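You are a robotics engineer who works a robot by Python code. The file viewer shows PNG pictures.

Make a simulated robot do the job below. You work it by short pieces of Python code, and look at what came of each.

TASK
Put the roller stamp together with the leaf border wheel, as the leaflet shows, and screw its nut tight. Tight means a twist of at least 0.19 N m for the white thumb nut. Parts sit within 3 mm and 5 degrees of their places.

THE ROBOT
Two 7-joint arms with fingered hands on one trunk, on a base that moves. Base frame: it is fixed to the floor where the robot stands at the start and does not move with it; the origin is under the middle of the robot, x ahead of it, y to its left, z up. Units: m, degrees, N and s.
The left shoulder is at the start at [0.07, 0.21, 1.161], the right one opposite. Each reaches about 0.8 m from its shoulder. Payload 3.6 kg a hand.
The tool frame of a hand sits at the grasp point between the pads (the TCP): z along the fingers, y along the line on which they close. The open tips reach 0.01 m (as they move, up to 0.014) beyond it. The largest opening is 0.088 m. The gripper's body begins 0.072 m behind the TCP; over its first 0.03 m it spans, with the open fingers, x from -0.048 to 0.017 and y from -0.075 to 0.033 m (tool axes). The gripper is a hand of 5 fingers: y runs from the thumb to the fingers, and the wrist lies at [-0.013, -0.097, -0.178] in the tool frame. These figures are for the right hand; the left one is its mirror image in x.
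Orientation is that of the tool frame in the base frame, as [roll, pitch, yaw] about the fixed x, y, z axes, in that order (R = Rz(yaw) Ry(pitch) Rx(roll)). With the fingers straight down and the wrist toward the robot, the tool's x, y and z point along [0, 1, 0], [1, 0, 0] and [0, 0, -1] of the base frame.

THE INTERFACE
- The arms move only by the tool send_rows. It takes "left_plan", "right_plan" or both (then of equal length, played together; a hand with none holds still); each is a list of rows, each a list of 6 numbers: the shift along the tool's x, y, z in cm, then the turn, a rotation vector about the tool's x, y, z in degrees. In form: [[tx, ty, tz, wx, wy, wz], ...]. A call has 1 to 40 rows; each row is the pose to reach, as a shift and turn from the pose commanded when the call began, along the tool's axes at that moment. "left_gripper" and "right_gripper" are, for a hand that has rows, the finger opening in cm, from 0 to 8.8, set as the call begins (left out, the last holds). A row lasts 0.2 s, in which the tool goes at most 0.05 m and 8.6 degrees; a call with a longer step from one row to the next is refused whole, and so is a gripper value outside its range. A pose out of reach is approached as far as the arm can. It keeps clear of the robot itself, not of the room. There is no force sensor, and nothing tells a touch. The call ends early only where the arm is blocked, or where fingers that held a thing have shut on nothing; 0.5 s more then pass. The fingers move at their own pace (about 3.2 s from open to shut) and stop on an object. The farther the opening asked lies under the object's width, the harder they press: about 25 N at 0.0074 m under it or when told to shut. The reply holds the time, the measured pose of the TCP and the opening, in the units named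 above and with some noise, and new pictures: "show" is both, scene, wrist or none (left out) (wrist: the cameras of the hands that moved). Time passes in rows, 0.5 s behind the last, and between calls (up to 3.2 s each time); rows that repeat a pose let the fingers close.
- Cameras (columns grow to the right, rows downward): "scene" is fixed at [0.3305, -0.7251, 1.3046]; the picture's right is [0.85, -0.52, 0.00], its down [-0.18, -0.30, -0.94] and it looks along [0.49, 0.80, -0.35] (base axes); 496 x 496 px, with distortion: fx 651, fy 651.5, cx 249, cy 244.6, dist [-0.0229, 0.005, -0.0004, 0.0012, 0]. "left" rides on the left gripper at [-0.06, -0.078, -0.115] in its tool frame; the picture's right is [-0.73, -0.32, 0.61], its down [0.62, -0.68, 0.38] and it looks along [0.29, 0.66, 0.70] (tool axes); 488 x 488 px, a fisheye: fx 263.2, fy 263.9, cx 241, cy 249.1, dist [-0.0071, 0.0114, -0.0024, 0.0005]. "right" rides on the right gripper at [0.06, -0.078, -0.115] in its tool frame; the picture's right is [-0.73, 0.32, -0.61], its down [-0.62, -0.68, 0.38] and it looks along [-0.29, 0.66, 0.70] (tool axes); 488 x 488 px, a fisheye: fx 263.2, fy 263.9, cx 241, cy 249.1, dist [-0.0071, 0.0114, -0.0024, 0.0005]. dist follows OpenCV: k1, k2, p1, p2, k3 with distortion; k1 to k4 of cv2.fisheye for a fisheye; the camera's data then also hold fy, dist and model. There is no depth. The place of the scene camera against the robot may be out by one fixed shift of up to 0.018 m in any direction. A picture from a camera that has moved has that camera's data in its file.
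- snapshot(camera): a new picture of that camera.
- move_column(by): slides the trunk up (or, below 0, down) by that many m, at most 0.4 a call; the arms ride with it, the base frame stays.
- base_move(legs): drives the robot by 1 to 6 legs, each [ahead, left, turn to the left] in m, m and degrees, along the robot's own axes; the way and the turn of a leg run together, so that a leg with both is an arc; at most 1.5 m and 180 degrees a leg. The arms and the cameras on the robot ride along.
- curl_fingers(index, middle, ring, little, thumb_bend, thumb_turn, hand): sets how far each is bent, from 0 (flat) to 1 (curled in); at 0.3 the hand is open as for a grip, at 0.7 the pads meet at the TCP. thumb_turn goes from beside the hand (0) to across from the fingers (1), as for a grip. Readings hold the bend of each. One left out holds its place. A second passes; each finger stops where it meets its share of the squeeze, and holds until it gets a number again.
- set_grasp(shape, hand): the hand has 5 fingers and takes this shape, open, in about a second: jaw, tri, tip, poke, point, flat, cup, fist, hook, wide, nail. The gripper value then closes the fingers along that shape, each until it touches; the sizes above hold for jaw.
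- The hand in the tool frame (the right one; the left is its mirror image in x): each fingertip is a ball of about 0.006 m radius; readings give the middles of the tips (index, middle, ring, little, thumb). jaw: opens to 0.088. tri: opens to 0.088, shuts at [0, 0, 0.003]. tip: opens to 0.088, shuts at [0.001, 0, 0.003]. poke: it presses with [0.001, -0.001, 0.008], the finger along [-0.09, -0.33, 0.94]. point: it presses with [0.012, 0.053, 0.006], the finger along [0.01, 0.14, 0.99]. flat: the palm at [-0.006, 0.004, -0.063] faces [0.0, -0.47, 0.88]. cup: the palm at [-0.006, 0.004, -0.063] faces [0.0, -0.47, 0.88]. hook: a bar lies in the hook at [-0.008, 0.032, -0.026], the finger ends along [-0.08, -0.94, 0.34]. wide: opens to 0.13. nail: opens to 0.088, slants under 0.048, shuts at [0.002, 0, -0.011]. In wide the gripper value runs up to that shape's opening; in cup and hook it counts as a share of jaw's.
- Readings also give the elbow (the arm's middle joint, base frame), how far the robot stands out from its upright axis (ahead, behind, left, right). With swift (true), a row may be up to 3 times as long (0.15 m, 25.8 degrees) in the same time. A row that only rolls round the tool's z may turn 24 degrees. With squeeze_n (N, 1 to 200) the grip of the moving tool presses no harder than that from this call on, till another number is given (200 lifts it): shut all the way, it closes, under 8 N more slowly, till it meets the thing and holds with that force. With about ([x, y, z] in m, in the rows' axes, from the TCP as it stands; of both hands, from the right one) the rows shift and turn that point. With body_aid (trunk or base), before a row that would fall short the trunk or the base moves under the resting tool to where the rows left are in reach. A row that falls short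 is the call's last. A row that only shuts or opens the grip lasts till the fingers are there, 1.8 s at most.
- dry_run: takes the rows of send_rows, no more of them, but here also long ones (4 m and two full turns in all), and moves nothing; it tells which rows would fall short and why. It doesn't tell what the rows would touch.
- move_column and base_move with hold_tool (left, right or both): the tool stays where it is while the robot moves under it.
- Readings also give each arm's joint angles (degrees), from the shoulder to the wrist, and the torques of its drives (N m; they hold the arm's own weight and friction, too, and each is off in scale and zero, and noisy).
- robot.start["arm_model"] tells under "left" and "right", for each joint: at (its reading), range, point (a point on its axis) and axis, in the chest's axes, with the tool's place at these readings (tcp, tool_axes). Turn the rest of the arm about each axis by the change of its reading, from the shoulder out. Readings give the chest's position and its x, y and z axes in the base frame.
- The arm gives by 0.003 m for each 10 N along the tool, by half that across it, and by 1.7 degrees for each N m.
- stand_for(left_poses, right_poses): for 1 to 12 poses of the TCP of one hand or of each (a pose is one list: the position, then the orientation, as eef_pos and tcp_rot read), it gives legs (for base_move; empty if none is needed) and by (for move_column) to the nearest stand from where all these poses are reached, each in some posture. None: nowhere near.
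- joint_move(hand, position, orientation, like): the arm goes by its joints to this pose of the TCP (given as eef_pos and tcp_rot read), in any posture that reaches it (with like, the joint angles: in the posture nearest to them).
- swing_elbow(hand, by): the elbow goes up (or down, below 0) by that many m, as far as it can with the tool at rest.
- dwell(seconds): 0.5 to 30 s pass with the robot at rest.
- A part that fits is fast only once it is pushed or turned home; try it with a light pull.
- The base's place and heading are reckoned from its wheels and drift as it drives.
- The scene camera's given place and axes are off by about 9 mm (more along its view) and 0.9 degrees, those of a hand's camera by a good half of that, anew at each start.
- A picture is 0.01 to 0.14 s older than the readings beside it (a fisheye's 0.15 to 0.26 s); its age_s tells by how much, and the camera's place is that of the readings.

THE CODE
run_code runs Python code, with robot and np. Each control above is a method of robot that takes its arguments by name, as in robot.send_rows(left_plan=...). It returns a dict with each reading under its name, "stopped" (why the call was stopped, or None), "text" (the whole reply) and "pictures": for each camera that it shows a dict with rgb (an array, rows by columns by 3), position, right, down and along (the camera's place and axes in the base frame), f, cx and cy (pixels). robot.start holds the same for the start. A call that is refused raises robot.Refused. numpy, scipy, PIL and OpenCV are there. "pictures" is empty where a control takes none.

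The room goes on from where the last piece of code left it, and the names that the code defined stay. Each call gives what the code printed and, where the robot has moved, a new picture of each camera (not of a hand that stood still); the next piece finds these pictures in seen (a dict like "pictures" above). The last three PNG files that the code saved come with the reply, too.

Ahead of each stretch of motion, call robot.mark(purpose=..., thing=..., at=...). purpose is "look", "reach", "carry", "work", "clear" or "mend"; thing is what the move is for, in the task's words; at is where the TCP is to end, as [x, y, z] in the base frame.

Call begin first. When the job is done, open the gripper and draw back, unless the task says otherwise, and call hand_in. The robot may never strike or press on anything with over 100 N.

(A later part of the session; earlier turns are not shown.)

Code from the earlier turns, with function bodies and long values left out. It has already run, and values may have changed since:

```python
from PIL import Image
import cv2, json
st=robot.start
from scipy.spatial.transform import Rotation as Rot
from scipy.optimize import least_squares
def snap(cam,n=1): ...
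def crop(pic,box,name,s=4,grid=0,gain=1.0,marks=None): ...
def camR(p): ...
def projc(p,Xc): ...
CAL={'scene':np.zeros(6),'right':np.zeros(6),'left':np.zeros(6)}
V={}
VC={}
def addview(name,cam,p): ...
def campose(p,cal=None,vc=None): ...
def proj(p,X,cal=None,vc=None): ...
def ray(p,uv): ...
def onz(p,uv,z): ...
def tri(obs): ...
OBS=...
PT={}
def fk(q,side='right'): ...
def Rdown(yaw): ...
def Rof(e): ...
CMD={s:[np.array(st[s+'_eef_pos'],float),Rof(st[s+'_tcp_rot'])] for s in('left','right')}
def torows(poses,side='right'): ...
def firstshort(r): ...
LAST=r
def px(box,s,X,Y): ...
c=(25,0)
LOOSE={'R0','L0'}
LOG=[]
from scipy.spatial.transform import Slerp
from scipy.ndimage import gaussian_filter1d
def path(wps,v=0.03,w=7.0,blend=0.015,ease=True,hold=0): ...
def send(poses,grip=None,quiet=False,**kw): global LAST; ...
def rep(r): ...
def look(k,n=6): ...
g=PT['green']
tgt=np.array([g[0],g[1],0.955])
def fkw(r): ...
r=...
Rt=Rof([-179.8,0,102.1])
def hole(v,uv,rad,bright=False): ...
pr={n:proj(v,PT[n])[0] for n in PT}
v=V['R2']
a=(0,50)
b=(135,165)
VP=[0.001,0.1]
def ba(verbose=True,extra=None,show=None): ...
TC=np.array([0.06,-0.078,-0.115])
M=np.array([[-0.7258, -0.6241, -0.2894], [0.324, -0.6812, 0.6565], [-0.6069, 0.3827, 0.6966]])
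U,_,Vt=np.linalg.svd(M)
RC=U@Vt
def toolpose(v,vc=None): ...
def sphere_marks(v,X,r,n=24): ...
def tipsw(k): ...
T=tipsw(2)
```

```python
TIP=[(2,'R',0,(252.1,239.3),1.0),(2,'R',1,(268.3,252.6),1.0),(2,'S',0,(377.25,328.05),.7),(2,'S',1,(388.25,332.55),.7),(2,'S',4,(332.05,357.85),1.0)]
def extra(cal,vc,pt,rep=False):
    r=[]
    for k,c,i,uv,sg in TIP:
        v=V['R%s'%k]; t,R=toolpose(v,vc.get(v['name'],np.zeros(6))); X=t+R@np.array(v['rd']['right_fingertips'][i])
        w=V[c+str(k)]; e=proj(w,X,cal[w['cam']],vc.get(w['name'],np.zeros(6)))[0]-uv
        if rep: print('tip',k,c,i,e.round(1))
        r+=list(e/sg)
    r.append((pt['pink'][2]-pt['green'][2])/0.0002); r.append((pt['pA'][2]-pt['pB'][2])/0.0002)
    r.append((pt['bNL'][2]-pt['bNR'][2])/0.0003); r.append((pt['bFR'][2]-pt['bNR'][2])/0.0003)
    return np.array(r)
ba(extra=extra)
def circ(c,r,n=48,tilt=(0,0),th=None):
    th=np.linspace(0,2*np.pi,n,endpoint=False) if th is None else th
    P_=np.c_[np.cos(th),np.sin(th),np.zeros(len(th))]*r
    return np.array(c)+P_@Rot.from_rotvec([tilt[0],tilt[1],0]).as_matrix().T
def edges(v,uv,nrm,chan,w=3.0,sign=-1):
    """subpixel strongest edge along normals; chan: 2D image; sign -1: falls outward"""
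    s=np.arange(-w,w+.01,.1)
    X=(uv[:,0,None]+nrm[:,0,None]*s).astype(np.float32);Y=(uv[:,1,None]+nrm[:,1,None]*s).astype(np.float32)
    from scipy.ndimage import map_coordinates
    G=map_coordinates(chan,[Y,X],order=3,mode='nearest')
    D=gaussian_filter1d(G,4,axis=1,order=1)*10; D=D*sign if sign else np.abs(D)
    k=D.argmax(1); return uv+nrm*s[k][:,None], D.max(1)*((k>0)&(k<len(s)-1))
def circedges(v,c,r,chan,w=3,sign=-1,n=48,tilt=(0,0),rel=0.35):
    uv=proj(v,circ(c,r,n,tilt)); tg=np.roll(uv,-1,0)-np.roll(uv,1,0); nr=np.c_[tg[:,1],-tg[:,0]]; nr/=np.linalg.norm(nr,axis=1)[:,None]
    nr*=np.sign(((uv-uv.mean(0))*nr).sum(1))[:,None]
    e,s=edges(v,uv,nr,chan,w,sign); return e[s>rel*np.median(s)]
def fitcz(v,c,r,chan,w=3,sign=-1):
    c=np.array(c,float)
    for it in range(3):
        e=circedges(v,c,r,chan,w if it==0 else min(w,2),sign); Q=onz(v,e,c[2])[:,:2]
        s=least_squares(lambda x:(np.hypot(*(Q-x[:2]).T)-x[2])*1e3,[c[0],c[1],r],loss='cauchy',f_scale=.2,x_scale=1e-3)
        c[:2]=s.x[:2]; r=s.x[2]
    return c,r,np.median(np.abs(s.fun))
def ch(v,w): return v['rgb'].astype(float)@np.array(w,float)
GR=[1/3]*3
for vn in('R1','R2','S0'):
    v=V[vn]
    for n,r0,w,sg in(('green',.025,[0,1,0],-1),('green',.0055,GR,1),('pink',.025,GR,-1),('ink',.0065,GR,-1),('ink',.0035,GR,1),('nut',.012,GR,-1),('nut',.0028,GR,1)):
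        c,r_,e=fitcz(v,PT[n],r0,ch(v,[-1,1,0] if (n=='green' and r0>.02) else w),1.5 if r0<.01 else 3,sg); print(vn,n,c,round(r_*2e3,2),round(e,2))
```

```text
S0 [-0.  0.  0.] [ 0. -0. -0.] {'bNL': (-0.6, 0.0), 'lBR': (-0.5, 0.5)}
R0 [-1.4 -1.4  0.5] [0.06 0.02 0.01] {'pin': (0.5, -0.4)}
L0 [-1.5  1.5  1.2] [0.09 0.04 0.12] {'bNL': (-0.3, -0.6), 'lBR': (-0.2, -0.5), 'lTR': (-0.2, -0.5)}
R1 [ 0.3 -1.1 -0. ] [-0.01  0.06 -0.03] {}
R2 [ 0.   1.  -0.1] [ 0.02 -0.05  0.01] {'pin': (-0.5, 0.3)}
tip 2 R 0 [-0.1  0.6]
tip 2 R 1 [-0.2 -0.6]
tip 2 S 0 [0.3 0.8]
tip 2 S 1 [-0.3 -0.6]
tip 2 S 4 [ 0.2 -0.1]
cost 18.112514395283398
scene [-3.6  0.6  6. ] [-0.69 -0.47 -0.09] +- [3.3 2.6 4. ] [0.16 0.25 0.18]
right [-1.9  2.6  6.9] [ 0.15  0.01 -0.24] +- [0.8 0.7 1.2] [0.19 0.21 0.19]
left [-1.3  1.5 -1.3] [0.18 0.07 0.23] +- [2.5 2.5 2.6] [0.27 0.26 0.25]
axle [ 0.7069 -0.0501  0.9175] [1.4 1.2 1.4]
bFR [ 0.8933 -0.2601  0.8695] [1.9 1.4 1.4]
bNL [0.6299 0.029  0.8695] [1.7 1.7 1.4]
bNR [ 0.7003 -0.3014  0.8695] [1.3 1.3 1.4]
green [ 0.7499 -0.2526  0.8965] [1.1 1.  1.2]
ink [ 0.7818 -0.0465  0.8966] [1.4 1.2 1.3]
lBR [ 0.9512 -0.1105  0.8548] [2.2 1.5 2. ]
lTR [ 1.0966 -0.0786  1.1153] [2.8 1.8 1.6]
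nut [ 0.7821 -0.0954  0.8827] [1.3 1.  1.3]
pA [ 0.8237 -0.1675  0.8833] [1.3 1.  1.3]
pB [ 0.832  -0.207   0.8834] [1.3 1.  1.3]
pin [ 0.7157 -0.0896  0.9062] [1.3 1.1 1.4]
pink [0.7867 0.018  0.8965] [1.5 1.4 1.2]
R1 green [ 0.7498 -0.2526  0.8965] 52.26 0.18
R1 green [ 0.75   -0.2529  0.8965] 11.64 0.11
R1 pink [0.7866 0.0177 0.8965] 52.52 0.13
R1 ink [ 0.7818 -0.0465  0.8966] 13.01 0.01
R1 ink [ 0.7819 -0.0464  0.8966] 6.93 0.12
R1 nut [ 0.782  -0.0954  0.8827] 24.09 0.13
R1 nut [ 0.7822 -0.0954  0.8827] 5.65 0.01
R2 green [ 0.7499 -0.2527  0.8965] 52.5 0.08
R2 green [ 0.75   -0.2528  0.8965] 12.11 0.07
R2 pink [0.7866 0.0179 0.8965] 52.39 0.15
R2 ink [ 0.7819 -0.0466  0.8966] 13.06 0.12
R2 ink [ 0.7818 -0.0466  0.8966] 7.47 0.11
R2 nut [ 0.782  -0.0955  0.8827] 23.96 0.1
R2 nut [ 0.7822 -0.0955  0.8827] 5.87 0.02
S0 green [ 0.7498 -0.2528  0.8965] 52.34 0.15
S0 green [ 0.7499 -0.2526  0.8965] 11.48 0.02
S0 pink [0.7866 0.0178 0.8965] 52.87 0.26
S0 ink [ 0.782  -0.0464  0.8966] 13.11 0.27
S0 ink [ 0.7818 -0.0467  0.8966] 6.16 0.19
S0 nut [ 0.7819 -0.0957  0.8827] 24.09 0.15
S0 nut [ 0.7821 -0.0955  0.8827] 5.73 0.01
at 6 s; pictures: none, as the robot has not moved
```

```python
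def off(k):
    v=V['R%s'%k]; t,R=toolpose(v); return t-v['cmd'][0], np.degrees(Rot.from_matrix(R@v['cmd'][1].T).as_rotvec())
print(off(2), toolpose(V['R1'])[0]-[0.7631,-0.1253,1.1165])
OFF=off(2)[0]
g=PT['green']; tgt=np.array([g[0],g[1],0.8895])
robot.mark(purpose="reach",thing="leaf border wheel",at=tgt.tolist())
send(path([(tgt-OFF+[0,0,0.03],Rdown(102.1)),(tgt-OFF,Rdown(102.1))],v=0.018))
look(3)
def autoobs(vn,names,rads=dict(pink=.006,green=.006,ink=.0037,nut=.003,pB=.002,pA=.0032)):
    v=V[vn]; t,_=campose(v); o={}
    for n in names:
        uv=proj(v,PT[n])[0]; d=np.linalg.norm(PT[n]-t)
        if min(uv)<10 or max(uv)>478: continue
        rad=rads[n]/d*v['f']*(1.6 if n!='ink' else 1.35)+(1 if n!='ink' else 0)
        o[n]=hole(v,uv,rad); print(vn,n,np.round(uv,1),np.round(o[n]-uv,1))
    return o
o=autoobs('R3',['pink','ink','nut','green','pB'])
crop(V['R3'],(0,20,330,400),'a.png',3,20,1.4,list(o.values()))
```

```text
(array([-0.0026, -0.0024,  0.0018]), array([0.0786, 0.097 , 0.008 ])) [-0.0006 -0.0018  0.0001]
t 8.0 pos [0.7486, -0.251, 0.9029] rot [177.6, 0.2, 102.1] err mm [-3.9 -0.8 15.2] w 0.0733
  tips [[6.5, 42.9, 3.1], [-7.9, 42.1, 2.9], [-21.4, -5.9, -47.7], [-29.7, -7.3, -51.9], [-0.5, -44.3, 2.6]] 
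  q [10.5, 98.1, -33.1, 116.2, 59.1, -32.7, 42.9] tau [-4.6, 5.05, -4.69, 1.19, 1.6, -2.3, -0.07] chest [0.2218, 0.0696, 1.1622]
R3 pink [60.6 29.3] [ 0.2 -0.7]
R3 ink [84.5 62.8] [ 0.2 -0.6]
R3 nut [108.2 112. ] [ 0.5 -0.4]
R3 green [237.4 301. ] [-3.6  5. ]
R3 pB [237.2 196.9] [ 0.9 -0.3]
at 8 s; pictures: scene, right, left, a.png
```

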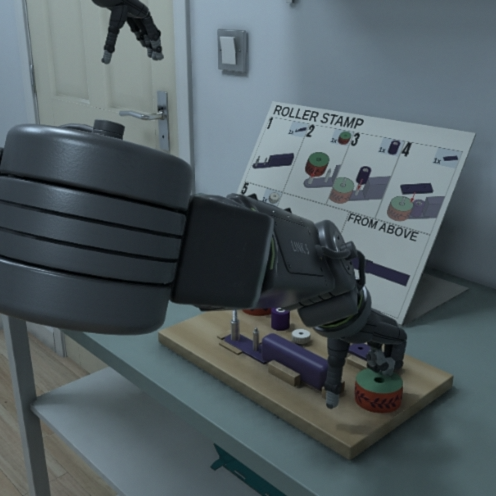

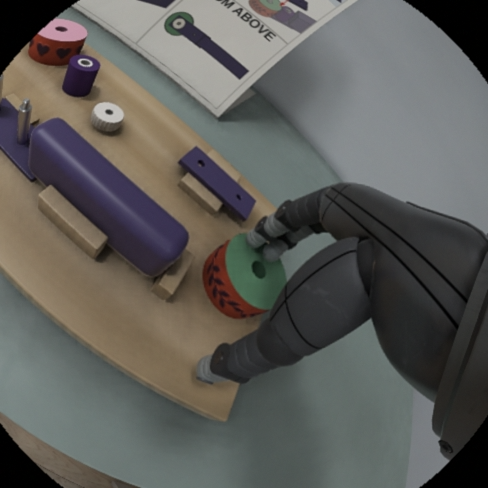

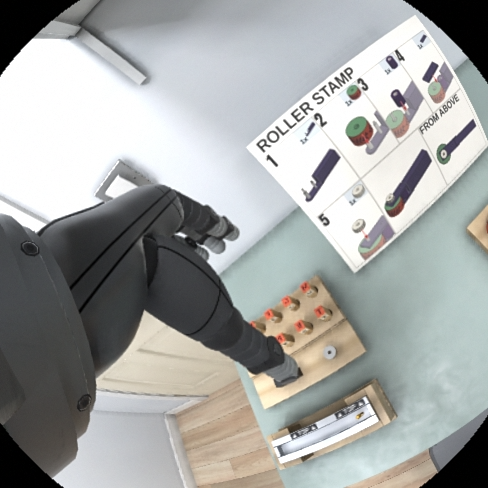

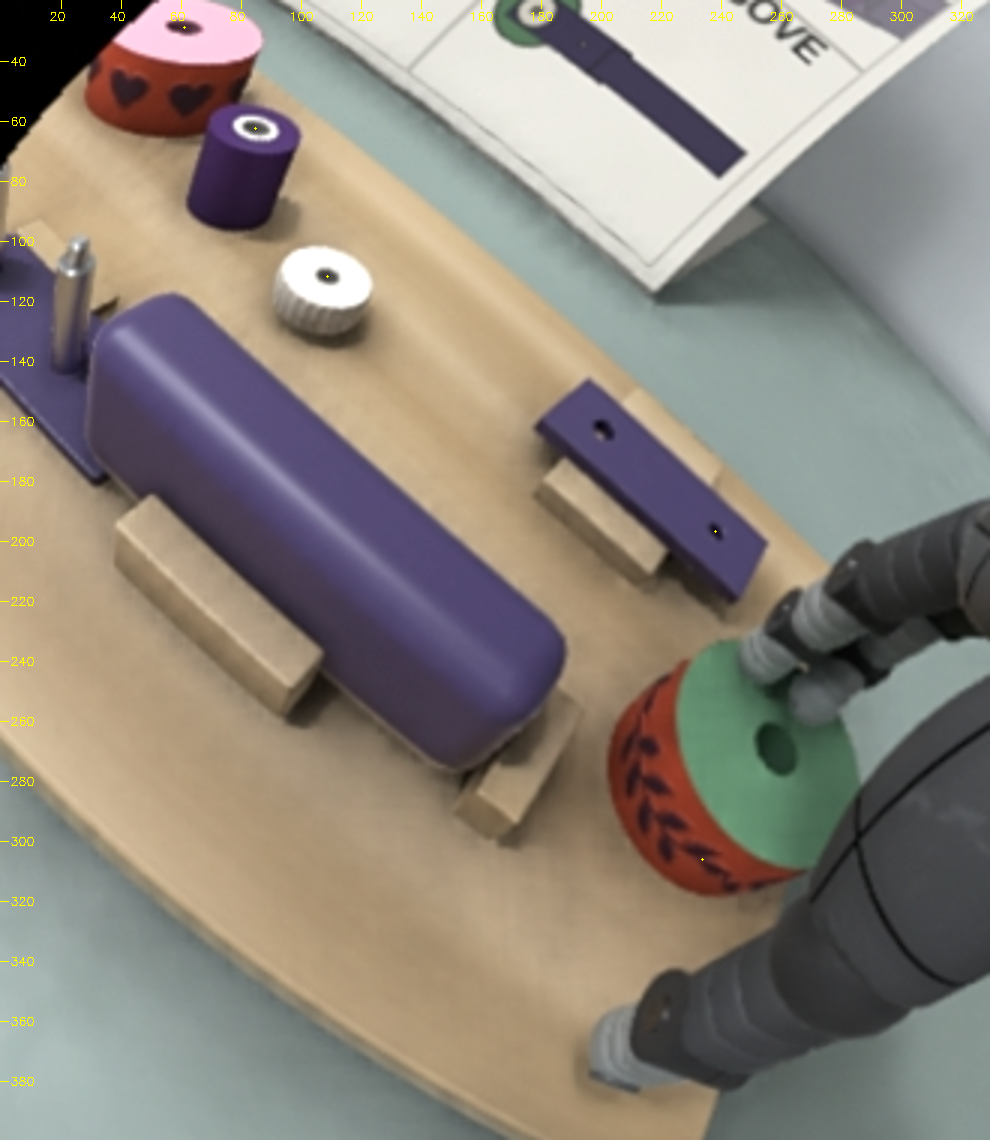

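```python
g2=onz(V['R3'],(258,269),0.8965); print(g2)
up=CMD['right'][0]+[0,0,0.032]
robot.mark(purpose="mend",thing="leaf border wheel",at=(up+OFF).tolist())
send(path([(up,Rdown(102.1))],v=0.015))
look(4)
o=autoobs('R4',['pink','ink','nut','pB'])
for vn in('R4','S4'):
    print(fitcz(V[vn],g2,.0262,ch(V[vn],[-1,1,0]),4))
crop(V['R4'],(0,20,330,400),'a.png',3,20,1.4,list(o.values()))
```

```text
[ 0.7806 -0.2517  0.8965]
t 9.3 pos [0.7501, -0.2515, 0.921] rot [-179.9, -0.1, 102.1] err mm [-2.4 -1.3  1.3] w 0.0758
  tips [[7.8, 43.4, 3.2], [-6.7, 42.4, 3.6], [-21.4, -5.9, -47.7], [-29.7, -7.3, -51.9], [-0.5, -44.3, 2.6]] 
  q [11.7, 100.1, -30.6, 116.9, 67.3, -36.5, 37.9] tau [5.43, 11.42, 6.48, -0.45, -0.11, 0.49, -0.01] chest [0.2268, 0.0694, 1.1608]
R4 pink [56.3 43.7] [-0.   0.1]
R4 ink [79.  79.2] [0.1 0.1]
R4 nut [102.7 127.5] [0.4 0.2]
R4 pB [226.9 205.9] [0.5 0.2]
(array([ 0.7836, -0.25  ,  0.8965]), np.float64(0.02620073381808934), np.float64(0.07252695546352758))
(array([ 0.7834, -0.2496,  0.8965]), np.float64(0.026230041589769118), np.float64(0.19027514326447859))
at 9 s; pictures: scene, right, left, a.png
```

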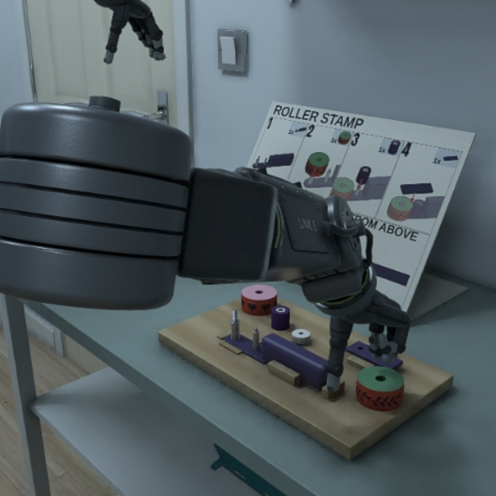

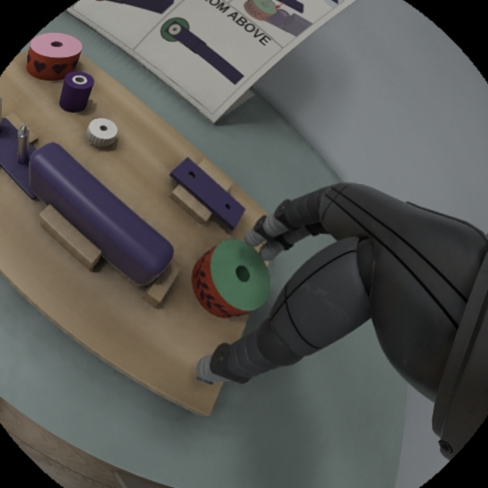

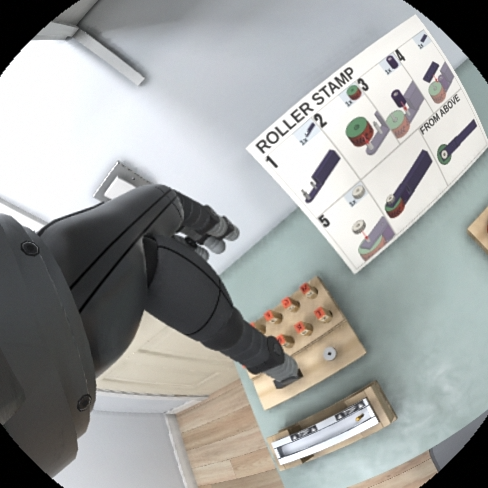

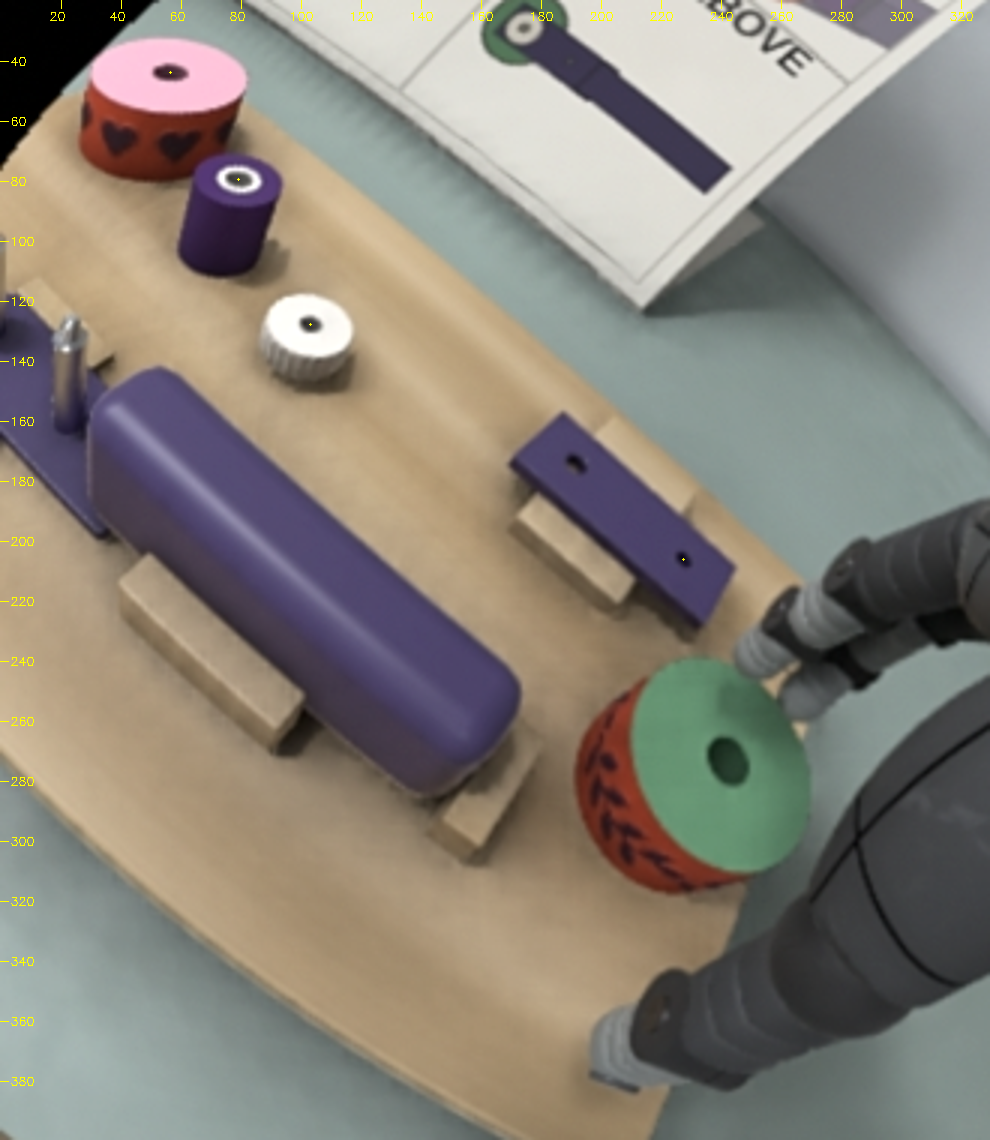

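```python
OBS['R4']=o
ba(False,extra); print(off(4)); OFF=(off(4)[0]+off(2)[0])/2
g2=fitcz(V['R4'],[0.7835,-0.2498,PT['green'][2]],.0262,ch(V['R4'],[-1,1,0]),4)[0]
tgt=np.array([g2[0],g2[1],0.8895])
robot.mark(purpose="reach",thing="leaf border wheel",at=tgt.tolist())
send(path([(tgt-OFF+[0,0,0.022],Rdown(102.1))],v=0.018))
look(5,3)
g3=fitcz(V['R5'],g2,.0262,ch(V['R5'],[-1,1,0]),6); print(g3, toolpose(V['R5'])[0])
if np.linalg.norm(g3[0]-g2)<0.003 and abs(g3[1]-.0262)<.001 and g3[2]<.3:
    send(path([(tgt-OFF,Rdown(102.1))],v=0.01))
    look(6,3); print(fitcz(V['R6'],g2,.0262,ch(V['R6'],[-1,1,0]),6), toolpose(V['R6'])[0])
```

```text
(array([-0.0028, -0.0007,  0.0019]), array([ 0.0238,  0.0122, -0.0491]))
t 10.4 pos [0.7827, -0.2484, 0.9129] rot [-179.8, -0.1, 102.2] err mm [-3.3 -0.4  3.3] w 0.075
  tips [[7.8, 43.4, 3.2], [-8.5, 42.5, 3.2], [-21.4, -5.9, -47.7], [-29.7, -7.3, -51.9], [-0.5, -44.3, 2.6]] 
  q [13.0, 87.1, -23.7, 109.6, 66.7, -47.1, 28.8] tau [7.03, 11.58, 6.82, 0.47, -0.25, 0.58, 0.04] chest [0.2273, 0.0694, 1.1609]
(array([ 0.7842, -0.2487,  0.8966]), np.float64(0.026120897870794378), np.float64(0.05700716570095424)) [ 0.7831 -0.2488  0.9119]
t 11.6 pos [0.7843, -0.2485, 0.8885] rot [-179.9, -0.1, 102.1] err mm [-1.7 -0.5  0.9] w 0.075
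  tips [[7.8, 43.4, 3.2], [-8.5, 42.5, 3.2], [-21.4, -5.9, -47.7], [-29.7, -7.3, -51.9], [-0.5, -44.3, 2.6]] 
  q [11.8, 84.5, -24.9, 108.2, 63.3, -45.6, 29.2] tau [6.12, 12.52, 6.43, 1.28, -0.28, 0.71, 0.04] chest [0.2272, 0.0694, 1.1609]
(array([ 0.7851, -0.2496,  0.8966]), np.float64(0.026258130324832846), np.float64(0.058099909266199484)) [ 0.7855 -0.2492  0.889 ]
at 12 s; pictures: scene, right
```

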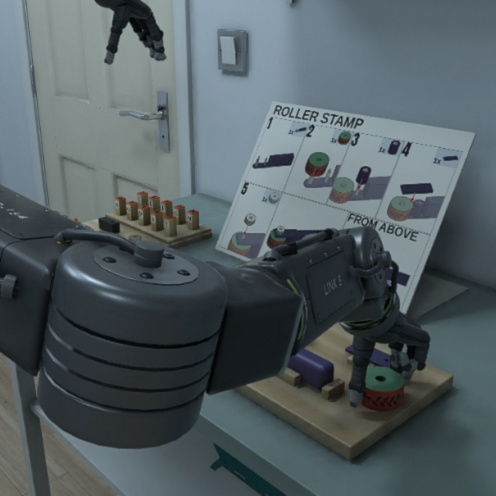

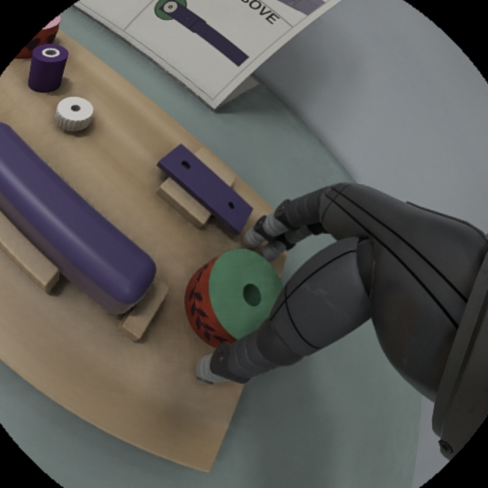

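```python
def grip(opening,sq=None,n=1,**kw):
    if sq is not None: kw['squeeze_n']=sq
    return send([(CMD['right'][0],CMD['right'][1])]*n,grip=opening,**kw)
r=grip(0,12)
look(7,3)
if 0.047<r['right_width']<0.055:
    ax=PT['axle']; tgt=np.array([ax[0],ax[1],0.944])
    robot.mark(purpose="carry",thing="leaf border wheel",at=[ax[0],ax[1],0.893])
    p=CMD['right'][0]
    send(path([(p+[0,0,0.04],Rdown(102.1)),((p+tgt-OFF)/2*[1,1,0]+[0,0,0.955],Rdown(102.1)),(tgt-OFF+[0,0,0.01],Rdown(102.1)),(tgt-OFF,Rdown(102.1))],v=0.03,blend=0.01))
    look(8)
```

```text
t 13.7 pos [0.7842, -0.2484, 0.8884] rot [-179.9, -0.1, 102.1] err mm [-1.8 -0.4  0.8] w 0.0454
  tips [[7.2, 25.7, 4.4], [-8.6, 27.1, 3.1], [-20.7, -6.1, -51.1], [-29.5, -7.3, -55.8], [0.5, -33.3, 3.1]] 
  q [11.8, 84.6, -24.9, 108.3, 63.3, -45.5, 29.3] tau [6.68, 12.34, 6.73, 0.96, -0.18, 0.61, 0.0] chest [0.2273, 0.0694, 1.1609]
at 14 s; pictures: scene, right
```

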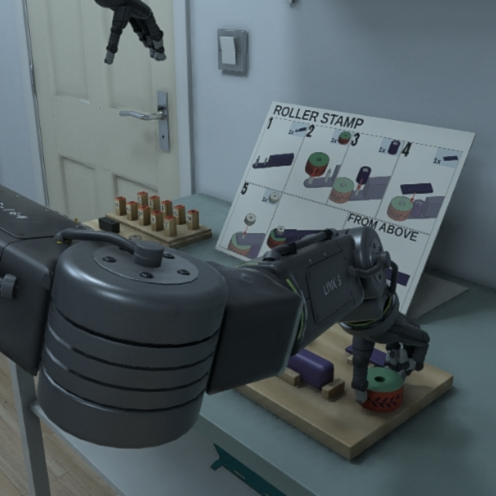

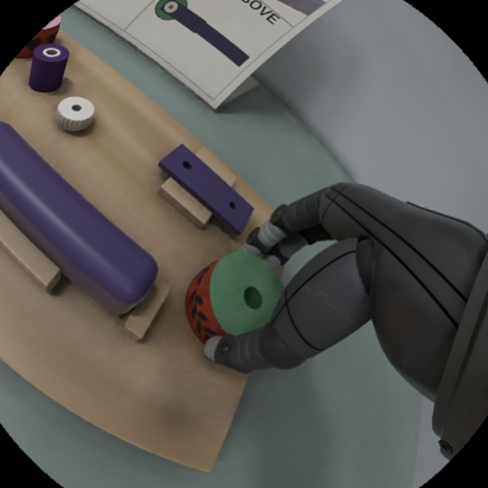

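```python
def pnp(vn,names,prior=True):
    o=autoobs(vn,names); OBS[vn]=o; v=V[vn]
    def f(x): return np.r_[((proj(v,[PT[n] for n in o],None,x)-np.array([o[n] for n in o]))/.2).ravel(),x/np.r_[[VP[0]]*3,[np.radians(VP[1])]*3]]
    s=least_squares(f,np.zeros(6),x_scale=1e-3,loss='soft_l1'); VC[vn]=s.x; print(vn,'res',np.round(s.fun[:-6]*.2,1),'vc',np.round(s.fun[-6:],1))
for k in (5,6,7):
    pnp('R%d'%k,['ink','nut','pB']); print(off(k), fitcz(V['R%d'%k],g2,.0262,ch(V['R%d'%k],[-1,1,0]),6))
T=tipsw(7)
crop(V['R7'],(170,200,330,390),'a.png',6,10,1.5,sum([sphere_marks(V['R7'],X,.006) for X in T],[]))
crop(V['S7'],(335,330,445,425),'b.png',10,10,2,sum([sphere_marks(V['S7'],X,.006) for X in T],[]))
```

```text
R5 ink [45.8 78.9] [0.9 0.3]
R5 nut [ 70.3 133. ] [ 0.9 -0.2]
R5 pB [213.8 220.7] [-0.3 -1.2]
R5 res [-0.  -0.  -0.  -0.   0.   0.1] vc [ 0.4  0.9 -1.5 -0.3 -0.2  0.5]
(array([-0.0043, -0.0015,  0.0032]), array([ 0.0864,  0.2051, -0.0297])) (array([ 0.7835, -0.2497,  0.8966]), np.float64(0.026311603326869562), np.float64(0.06634674574084592))
R6 ink [47.9 52.6] [ 2.3 -0.5]
R6 nut [ 72.7 108.4] [ 2.4 -0.7]
R6 pB [229.8 206.2] [ 1.1 -1.2]
R6 res [-0.   0.1 -0.1 -0.   0.   0. ] vc [-0.7  1.  -1.3 -0.1 -0.1 -0.4]
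(array([-0.0022, -0.0013,  0.0015]), array([0.0943, 0.1123, 0.0182])) (array([ 0.7835, -0.2497,  0.8966]), np.float64(0.026268586067445733), np.float64(0.06227755515727726))
R7 ink [48.1 52.7] [ 3.  -0.8]
R7 nut [ 72.9 108.5] [ 3.2 -1. ]
R7 pB [230.  206.3] [ 1.9 -1.2]
R7 res [ 0.   0.  -0.1  0.   0.  -0. ] vc [-1.1  1.1 -1.3 -0.  -0.1 -0.5]
(array([-0.0026, -0.0009,  0.0011]), array([0.116 , 0.1014, 0.0363])) (array([ 0.7819, -0.2504,  0.8966]), np.float64(0.026163066596368814), np.float64(0.09060487205390585))
at 14 s; pictures: a.png, b.png
```

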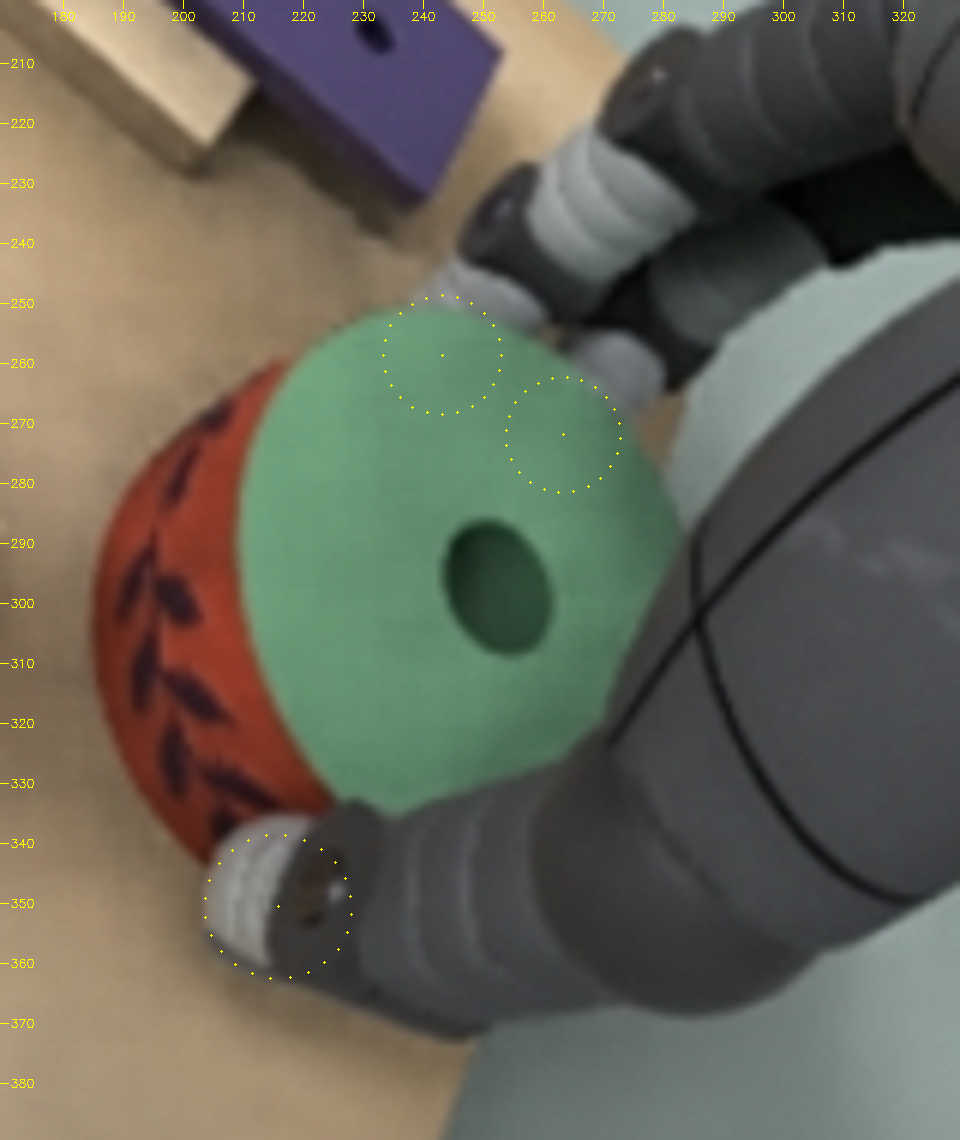

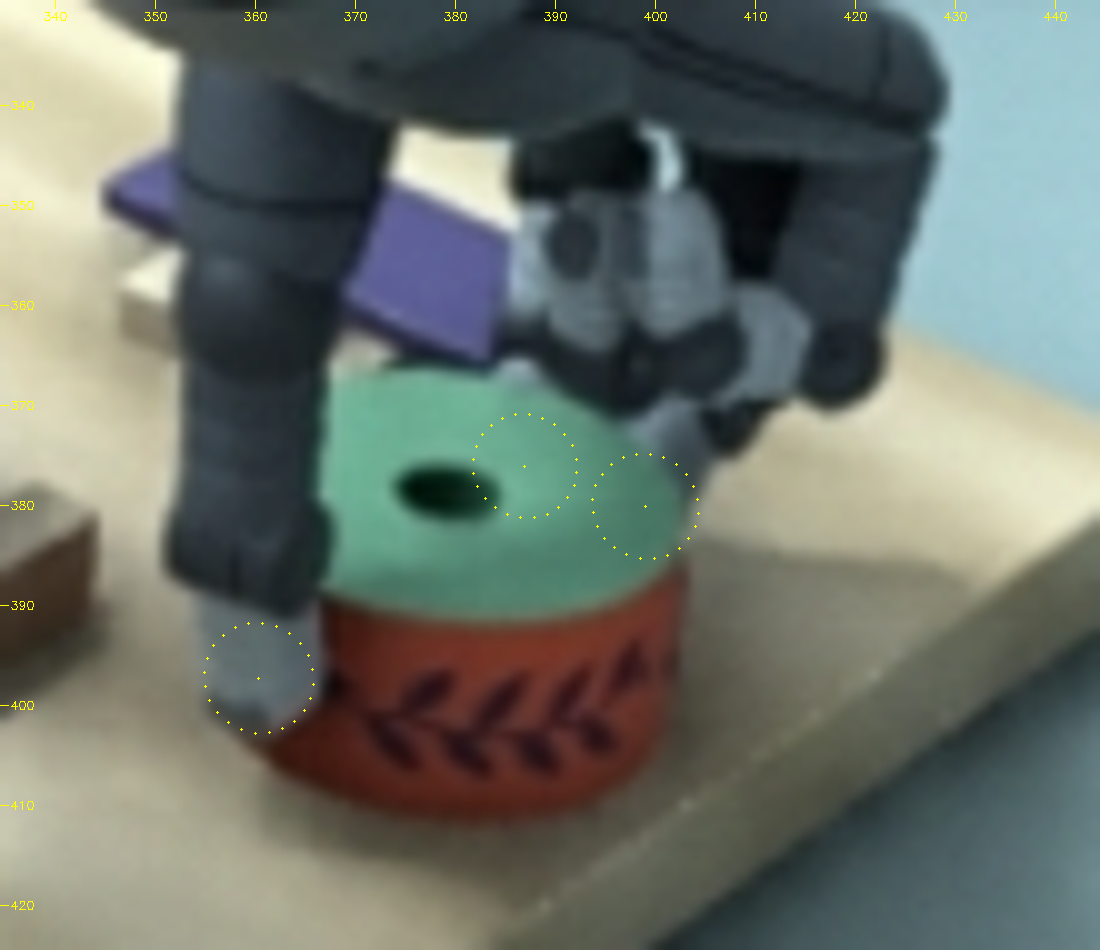

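```python
ax=PT['axle']; tgt=np.array([ax[0],ax[1],0.944])
robot.mark(purpose="carry",thing="leaf border wheel",at=[ax[0],ax[1],0.893])
p=CMD['right'][0]
OFF=np.array([-0.0026,-0.0012,0.0012])+[-0.0015,-0.0015,0]
send(path([(p+[0,0,0.04],Rdown(102.1)),((p+tgt-OFF)/2*[1,1,0]+[0,0,0.955],Rdown(102.1)),(tgt-OFF+[0,0,0.012],Rdown(102.1)),(tgt-OFF,Rdown(102.1))],v=0.028,blend=0.008))
look(8)
```

```text
t 16.9 pos [0.7071, -0.0486, 0.9452] rot [-179.9, 0.0, 102.1] err mm [-3.9 -1.   2.4] w 0.0453
  tips [[7.2, 25.7, 4.4], [-8.6, 27.1, 3.1], [-22.1, -4.2, -54.7], [-31.3, -4.9, -58.8], [1.8, -33.1, 3.2]] 
  q [62.9, 66.9, -68.4, 135.2, 46.2, -79.6, 67.6] tau [9.11, 3.93, 5.65, 0.89, -0.63, 0.42, 0.02] chest [0.2269, 0.0688, 1.1606]
at 17 s; pictures: scene, right
```

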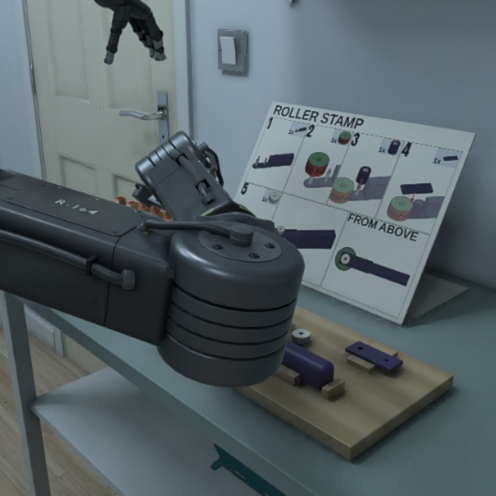

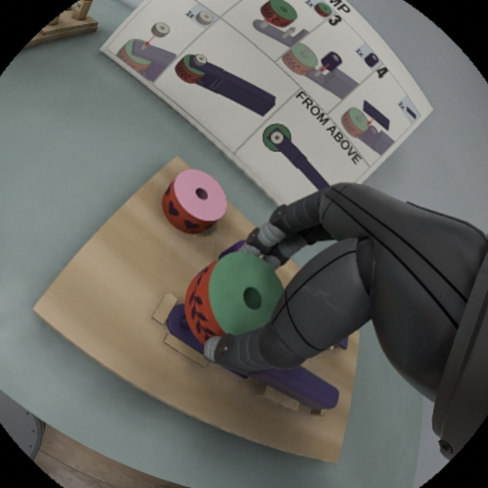

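```python
v=V['R8']
pr={n:proj(v,PT[n])[0] for n in PT}; print({n:np.round(pr[n],1) for n in pr})
# leaflet plane
lBL=tri([('R1',px((25,0),4,33,453)),('S0',(215.5,249)),('R8',(100,50))]); print(lBL,PT['lBR'],PT['lTR'])
def mkplane(o,ex,ey):
    ex=ex/np.linalg.norm(ex); ey=ey-ex*(ex@ey); ey/=np.linalg.norm(ey); return o,ex,ey
LP=mkplane(PT['lTR']+lBL-PT['lBR'],PT['lBR']-lBL,PT['lBR']-PT['lTR'])
def rect(v,pl,W,H,res):
    o,ex,ey=pl; X,Y=np.meshgrid(np.arange(W)*res,np.arange(H)*res)
    uv=proj(v,o+X.reshape(-1,1)*ex+Y.reshape(-1,1)*ey).astype(np.float32).reshape(H,W,2)
    return cv2.remap(v['rgb'],uv[...,0],uv[...,1],cv2.INTER_CUBIC)
W=int(np.linalg.norm(PT['lBR']-lBL)/.0007);H=int(np.linalg.norm(PT['lBR']-PT['lTR'])/.0007)
ims=[rect(V[n],LP,W,H,.0007) for n in('R1','S0','R8','R2')]
Image.fromarray(np.vstack([np.hstack(ims[:2]),np.hstack(ims[2:])])).save('a.png')
crop(v,(140,150,360,430),'b.png',4,10,1.5,list(pr.values()))
```

```text
{'axle': array([215.8, 311.2]), 'bFR': array([359.3, 327.2]), 'bNL': array([ 33.5, 308.9]), 'bNR': array([336.4, 462.2]), 'green': array([351.3, 410.5]), 'ink': array([246.4, 253.6]), 'lBR': array([307.9, 234.5]), 'lTR': array([432.9, 109.5]), 'nut': array([270.3, 298.2]), 'pA': array([323.1, 318. ]), 'pB': array([341.4, 334.1]), 'pin': array([250.5, 344.5]), 'pink': array([201.1, 193.6])}
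[0.863  0.2984 0.8551] [ 0.9511 -0.1107  0.855 ] [ 1.0966 -0.0788  1.1154]
at 17 s; pictures: a.png, b.png
```

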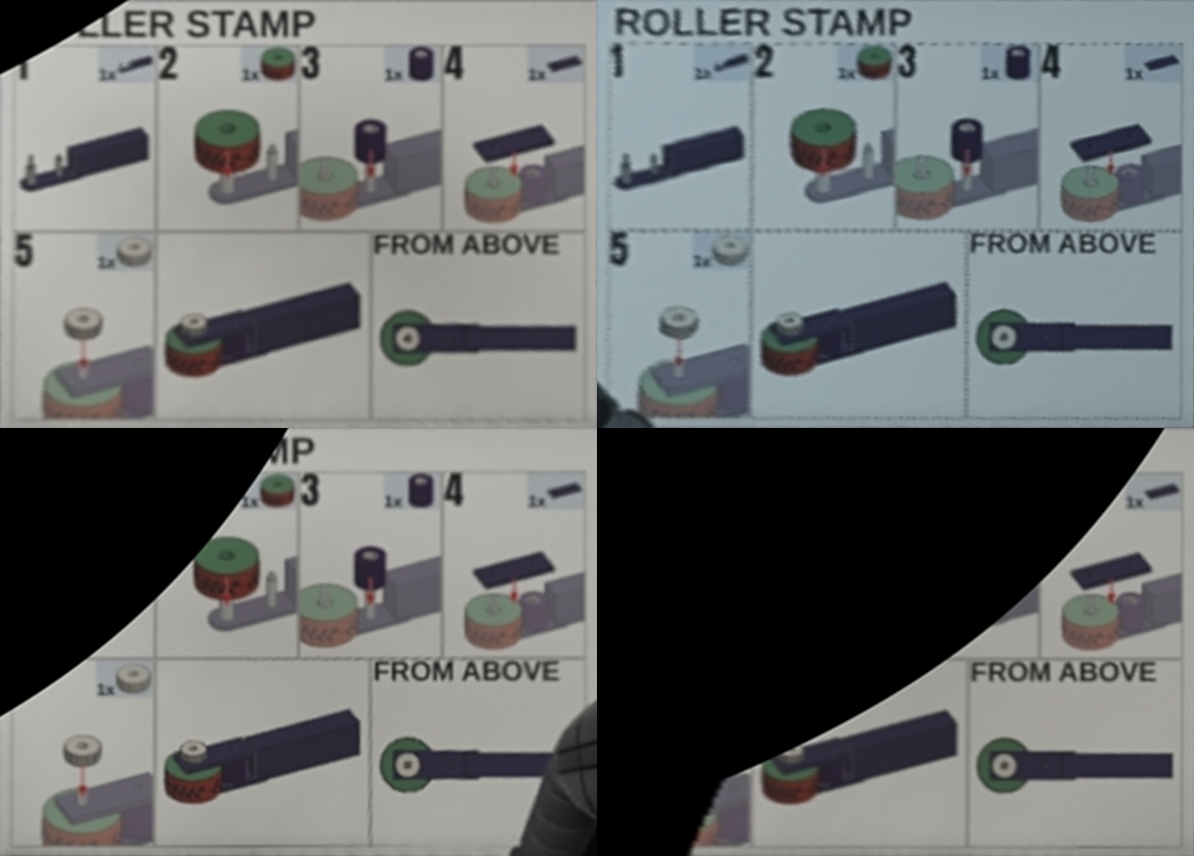

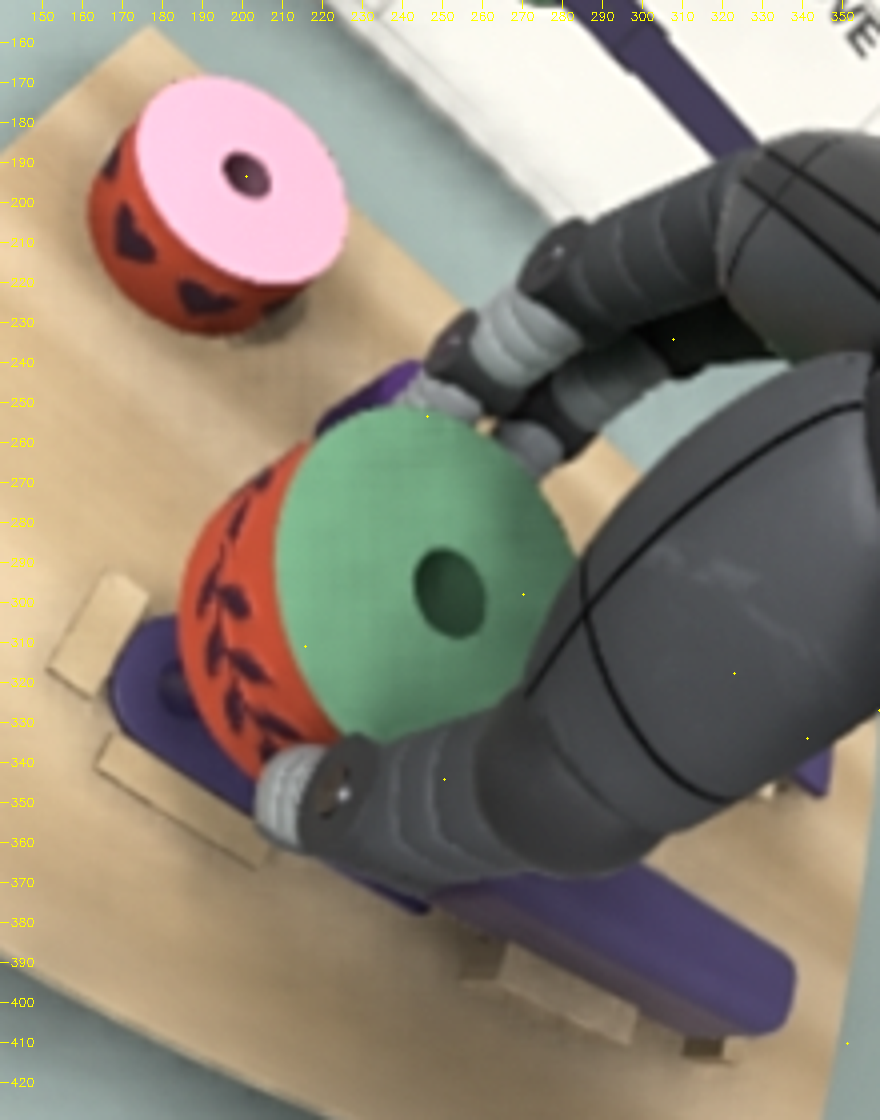

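```python
LM={}
def patch(v,c,ex,ey,h,res):
    X,Y=np.meshgrid(np.arange(-h,h+1)*res,np.arange(-h,h+1)*res)
    uv=proj(v,c+X.reshape(-1,1)*ex+Y.reshape(-1,1)*ey).astype(np.float32).reshape(2*h+1,2*h+1,2)
    g=v['rgb'].astype(np.float32).mean(2)
    return cv2.remap(g,uv[...,0],uv[...,1],cv2.INTER_CUBIC), uv
def addlm(n,vn,c,ex,ey,h,res):
    LM[n]=dict(c=np.array(c),ex=ex,ey=ey,h=h,res=res,t=patch(V[vn],c,ex,ey,h,res)[0])
def matchlm(vn,names=None,m=10,thr=.93,sg=.2):
    o={}; v=V[vn]
    for n in (names or LM):
        L=LM[n]; G,uv=patch(v,L['c'],L['ex'],L['ey'],L['h']+m,L['res'])
        u=uv[m:-m,m:-m]
        if u.min()<2 or u.max()>v['rgb'].shape[0]-3: continue
        Cc=cv2.matchTemplate(G,L['t'],cv2.TM_CCOEFF_NORMED); j,i=np.unravel_index(Cc.argmax(),Cc.shape)
        if Cc[j,i]<L.get('thr',thr) or min(i,j)<1 or max(i,j)>2*m-1: continue
        Z=Cc[j-1:j+2,i-1:i+2].astype(float); gx=np.array([(Z[1,2]-Z[1,0])/2,(Z[2,1]-Z[0,1])/2]); xy=(Z[2,2]+Z[0,0]-Z[0,2]-Z[2,0])/4
        Hs=np.array([[Z[1,2]+Z[1,0]-2*Z[1,1],xy],[xy,Z[2,1]+Z[0,1]-2*Z[1,1]]]); d=-np.linalg.solve(Hs,gx)
        if np.abs(d).max()>1.2: continue
        X=L['c']+(i-m+d[0])*L['res']*L['ex']+(j-m+d[1])*L['res']*L['ey']
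        o[n]=tuple(proj(v,X)[0])+(L.get('sg',sg),)
    return o
for i,(x,y) in enumerate([(83,323),(25,252),(120,255),(193,330),(345,300),(407,338),(560,338),(400,245),(520,245),(370,138),(455,63),(560,62),(515,143),(228,130),(310,63),(60,165),(83,375),(193,362)]):
    addlm('f%d'%i,'R1',LP[0]+LP[1]*x*.0007+LP[2]*y*.0007,LP[1],LP[2],24,.0007)
for vn in ['S0','R0','L0','R1','R2','R4','R5','R6','R8']:
    o=matchlm(vn); print(vn,list(o)); OBS.setdefault(vn,{}).update(o)
OBS.pop('R7',None)
OBS['R8'].update(autoobs('R8',['pink']))
ZB=0.8696
ax=PT['axle']; U=(PT['pin']-ax)*[1,1,0]; U/=np.linalg.norm(U); N=np.cross([0,0,1],U)
BP=(np.array([ax[0],ax[1],ZB+.0025])-U*.04+N*.04,U,-N)
ims=[rect(V[n],BP,600,320,.00025) for n in('R1','S0','R8','R0','L0','R2')]
Image.fromarray(np.vstack([np.hstack(ims[:2]),np.hstack(ims[2:4]),np.hstack(ims[4:])])).save('a.png')
```

```text
S0 ['f0', 'f1', 'f2', 'f3', 'f4', 'f5', 'f6', 'f7', 'f8', 'f9', 'f10', 'f11', 'f12', 'f13', 'f14', 'f15', 'f16', 'f17']
R0 ['f0', 'f2', 'f3', 'f4', 'f5', 'f6', 'f7', 'f8', 'f9', 'f10', 'f11', 'f12', 'f16', 'f17']
L0 ['f3', 'f4', 'f5', 'f6', 'f7', 'f8', 'f9', 'f10', 'f11', 'f12', 'f13', 'f14', 'f16', 'f17']
R1 ['f0', 'f1', 'f2', 'f3', 'f4', 'f5', 'f6', 'f7', 'f8', 'f9', 'f10', 'f11', 'f12', 'f13', 'f14', 'f15', 'f16', 'f17']
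R2 ['f4', 'f5', 'f6', 'f7', 'f8', 'f12']
R4 ['f5', 'f6', 'f8']
R5 ['f5', 'f6', 'f8']
R6 ['f6']
R8 ['f0', 'f2', 'f3', 'f4', 'f5', 'f7', 'f8', 'f9', 'f10', 'f11', 'f14', 'f16', 'f17']
R8 pink [201.1 193.6] [ 0.1 -0.3]
at 17 s; pictures: a.png
```

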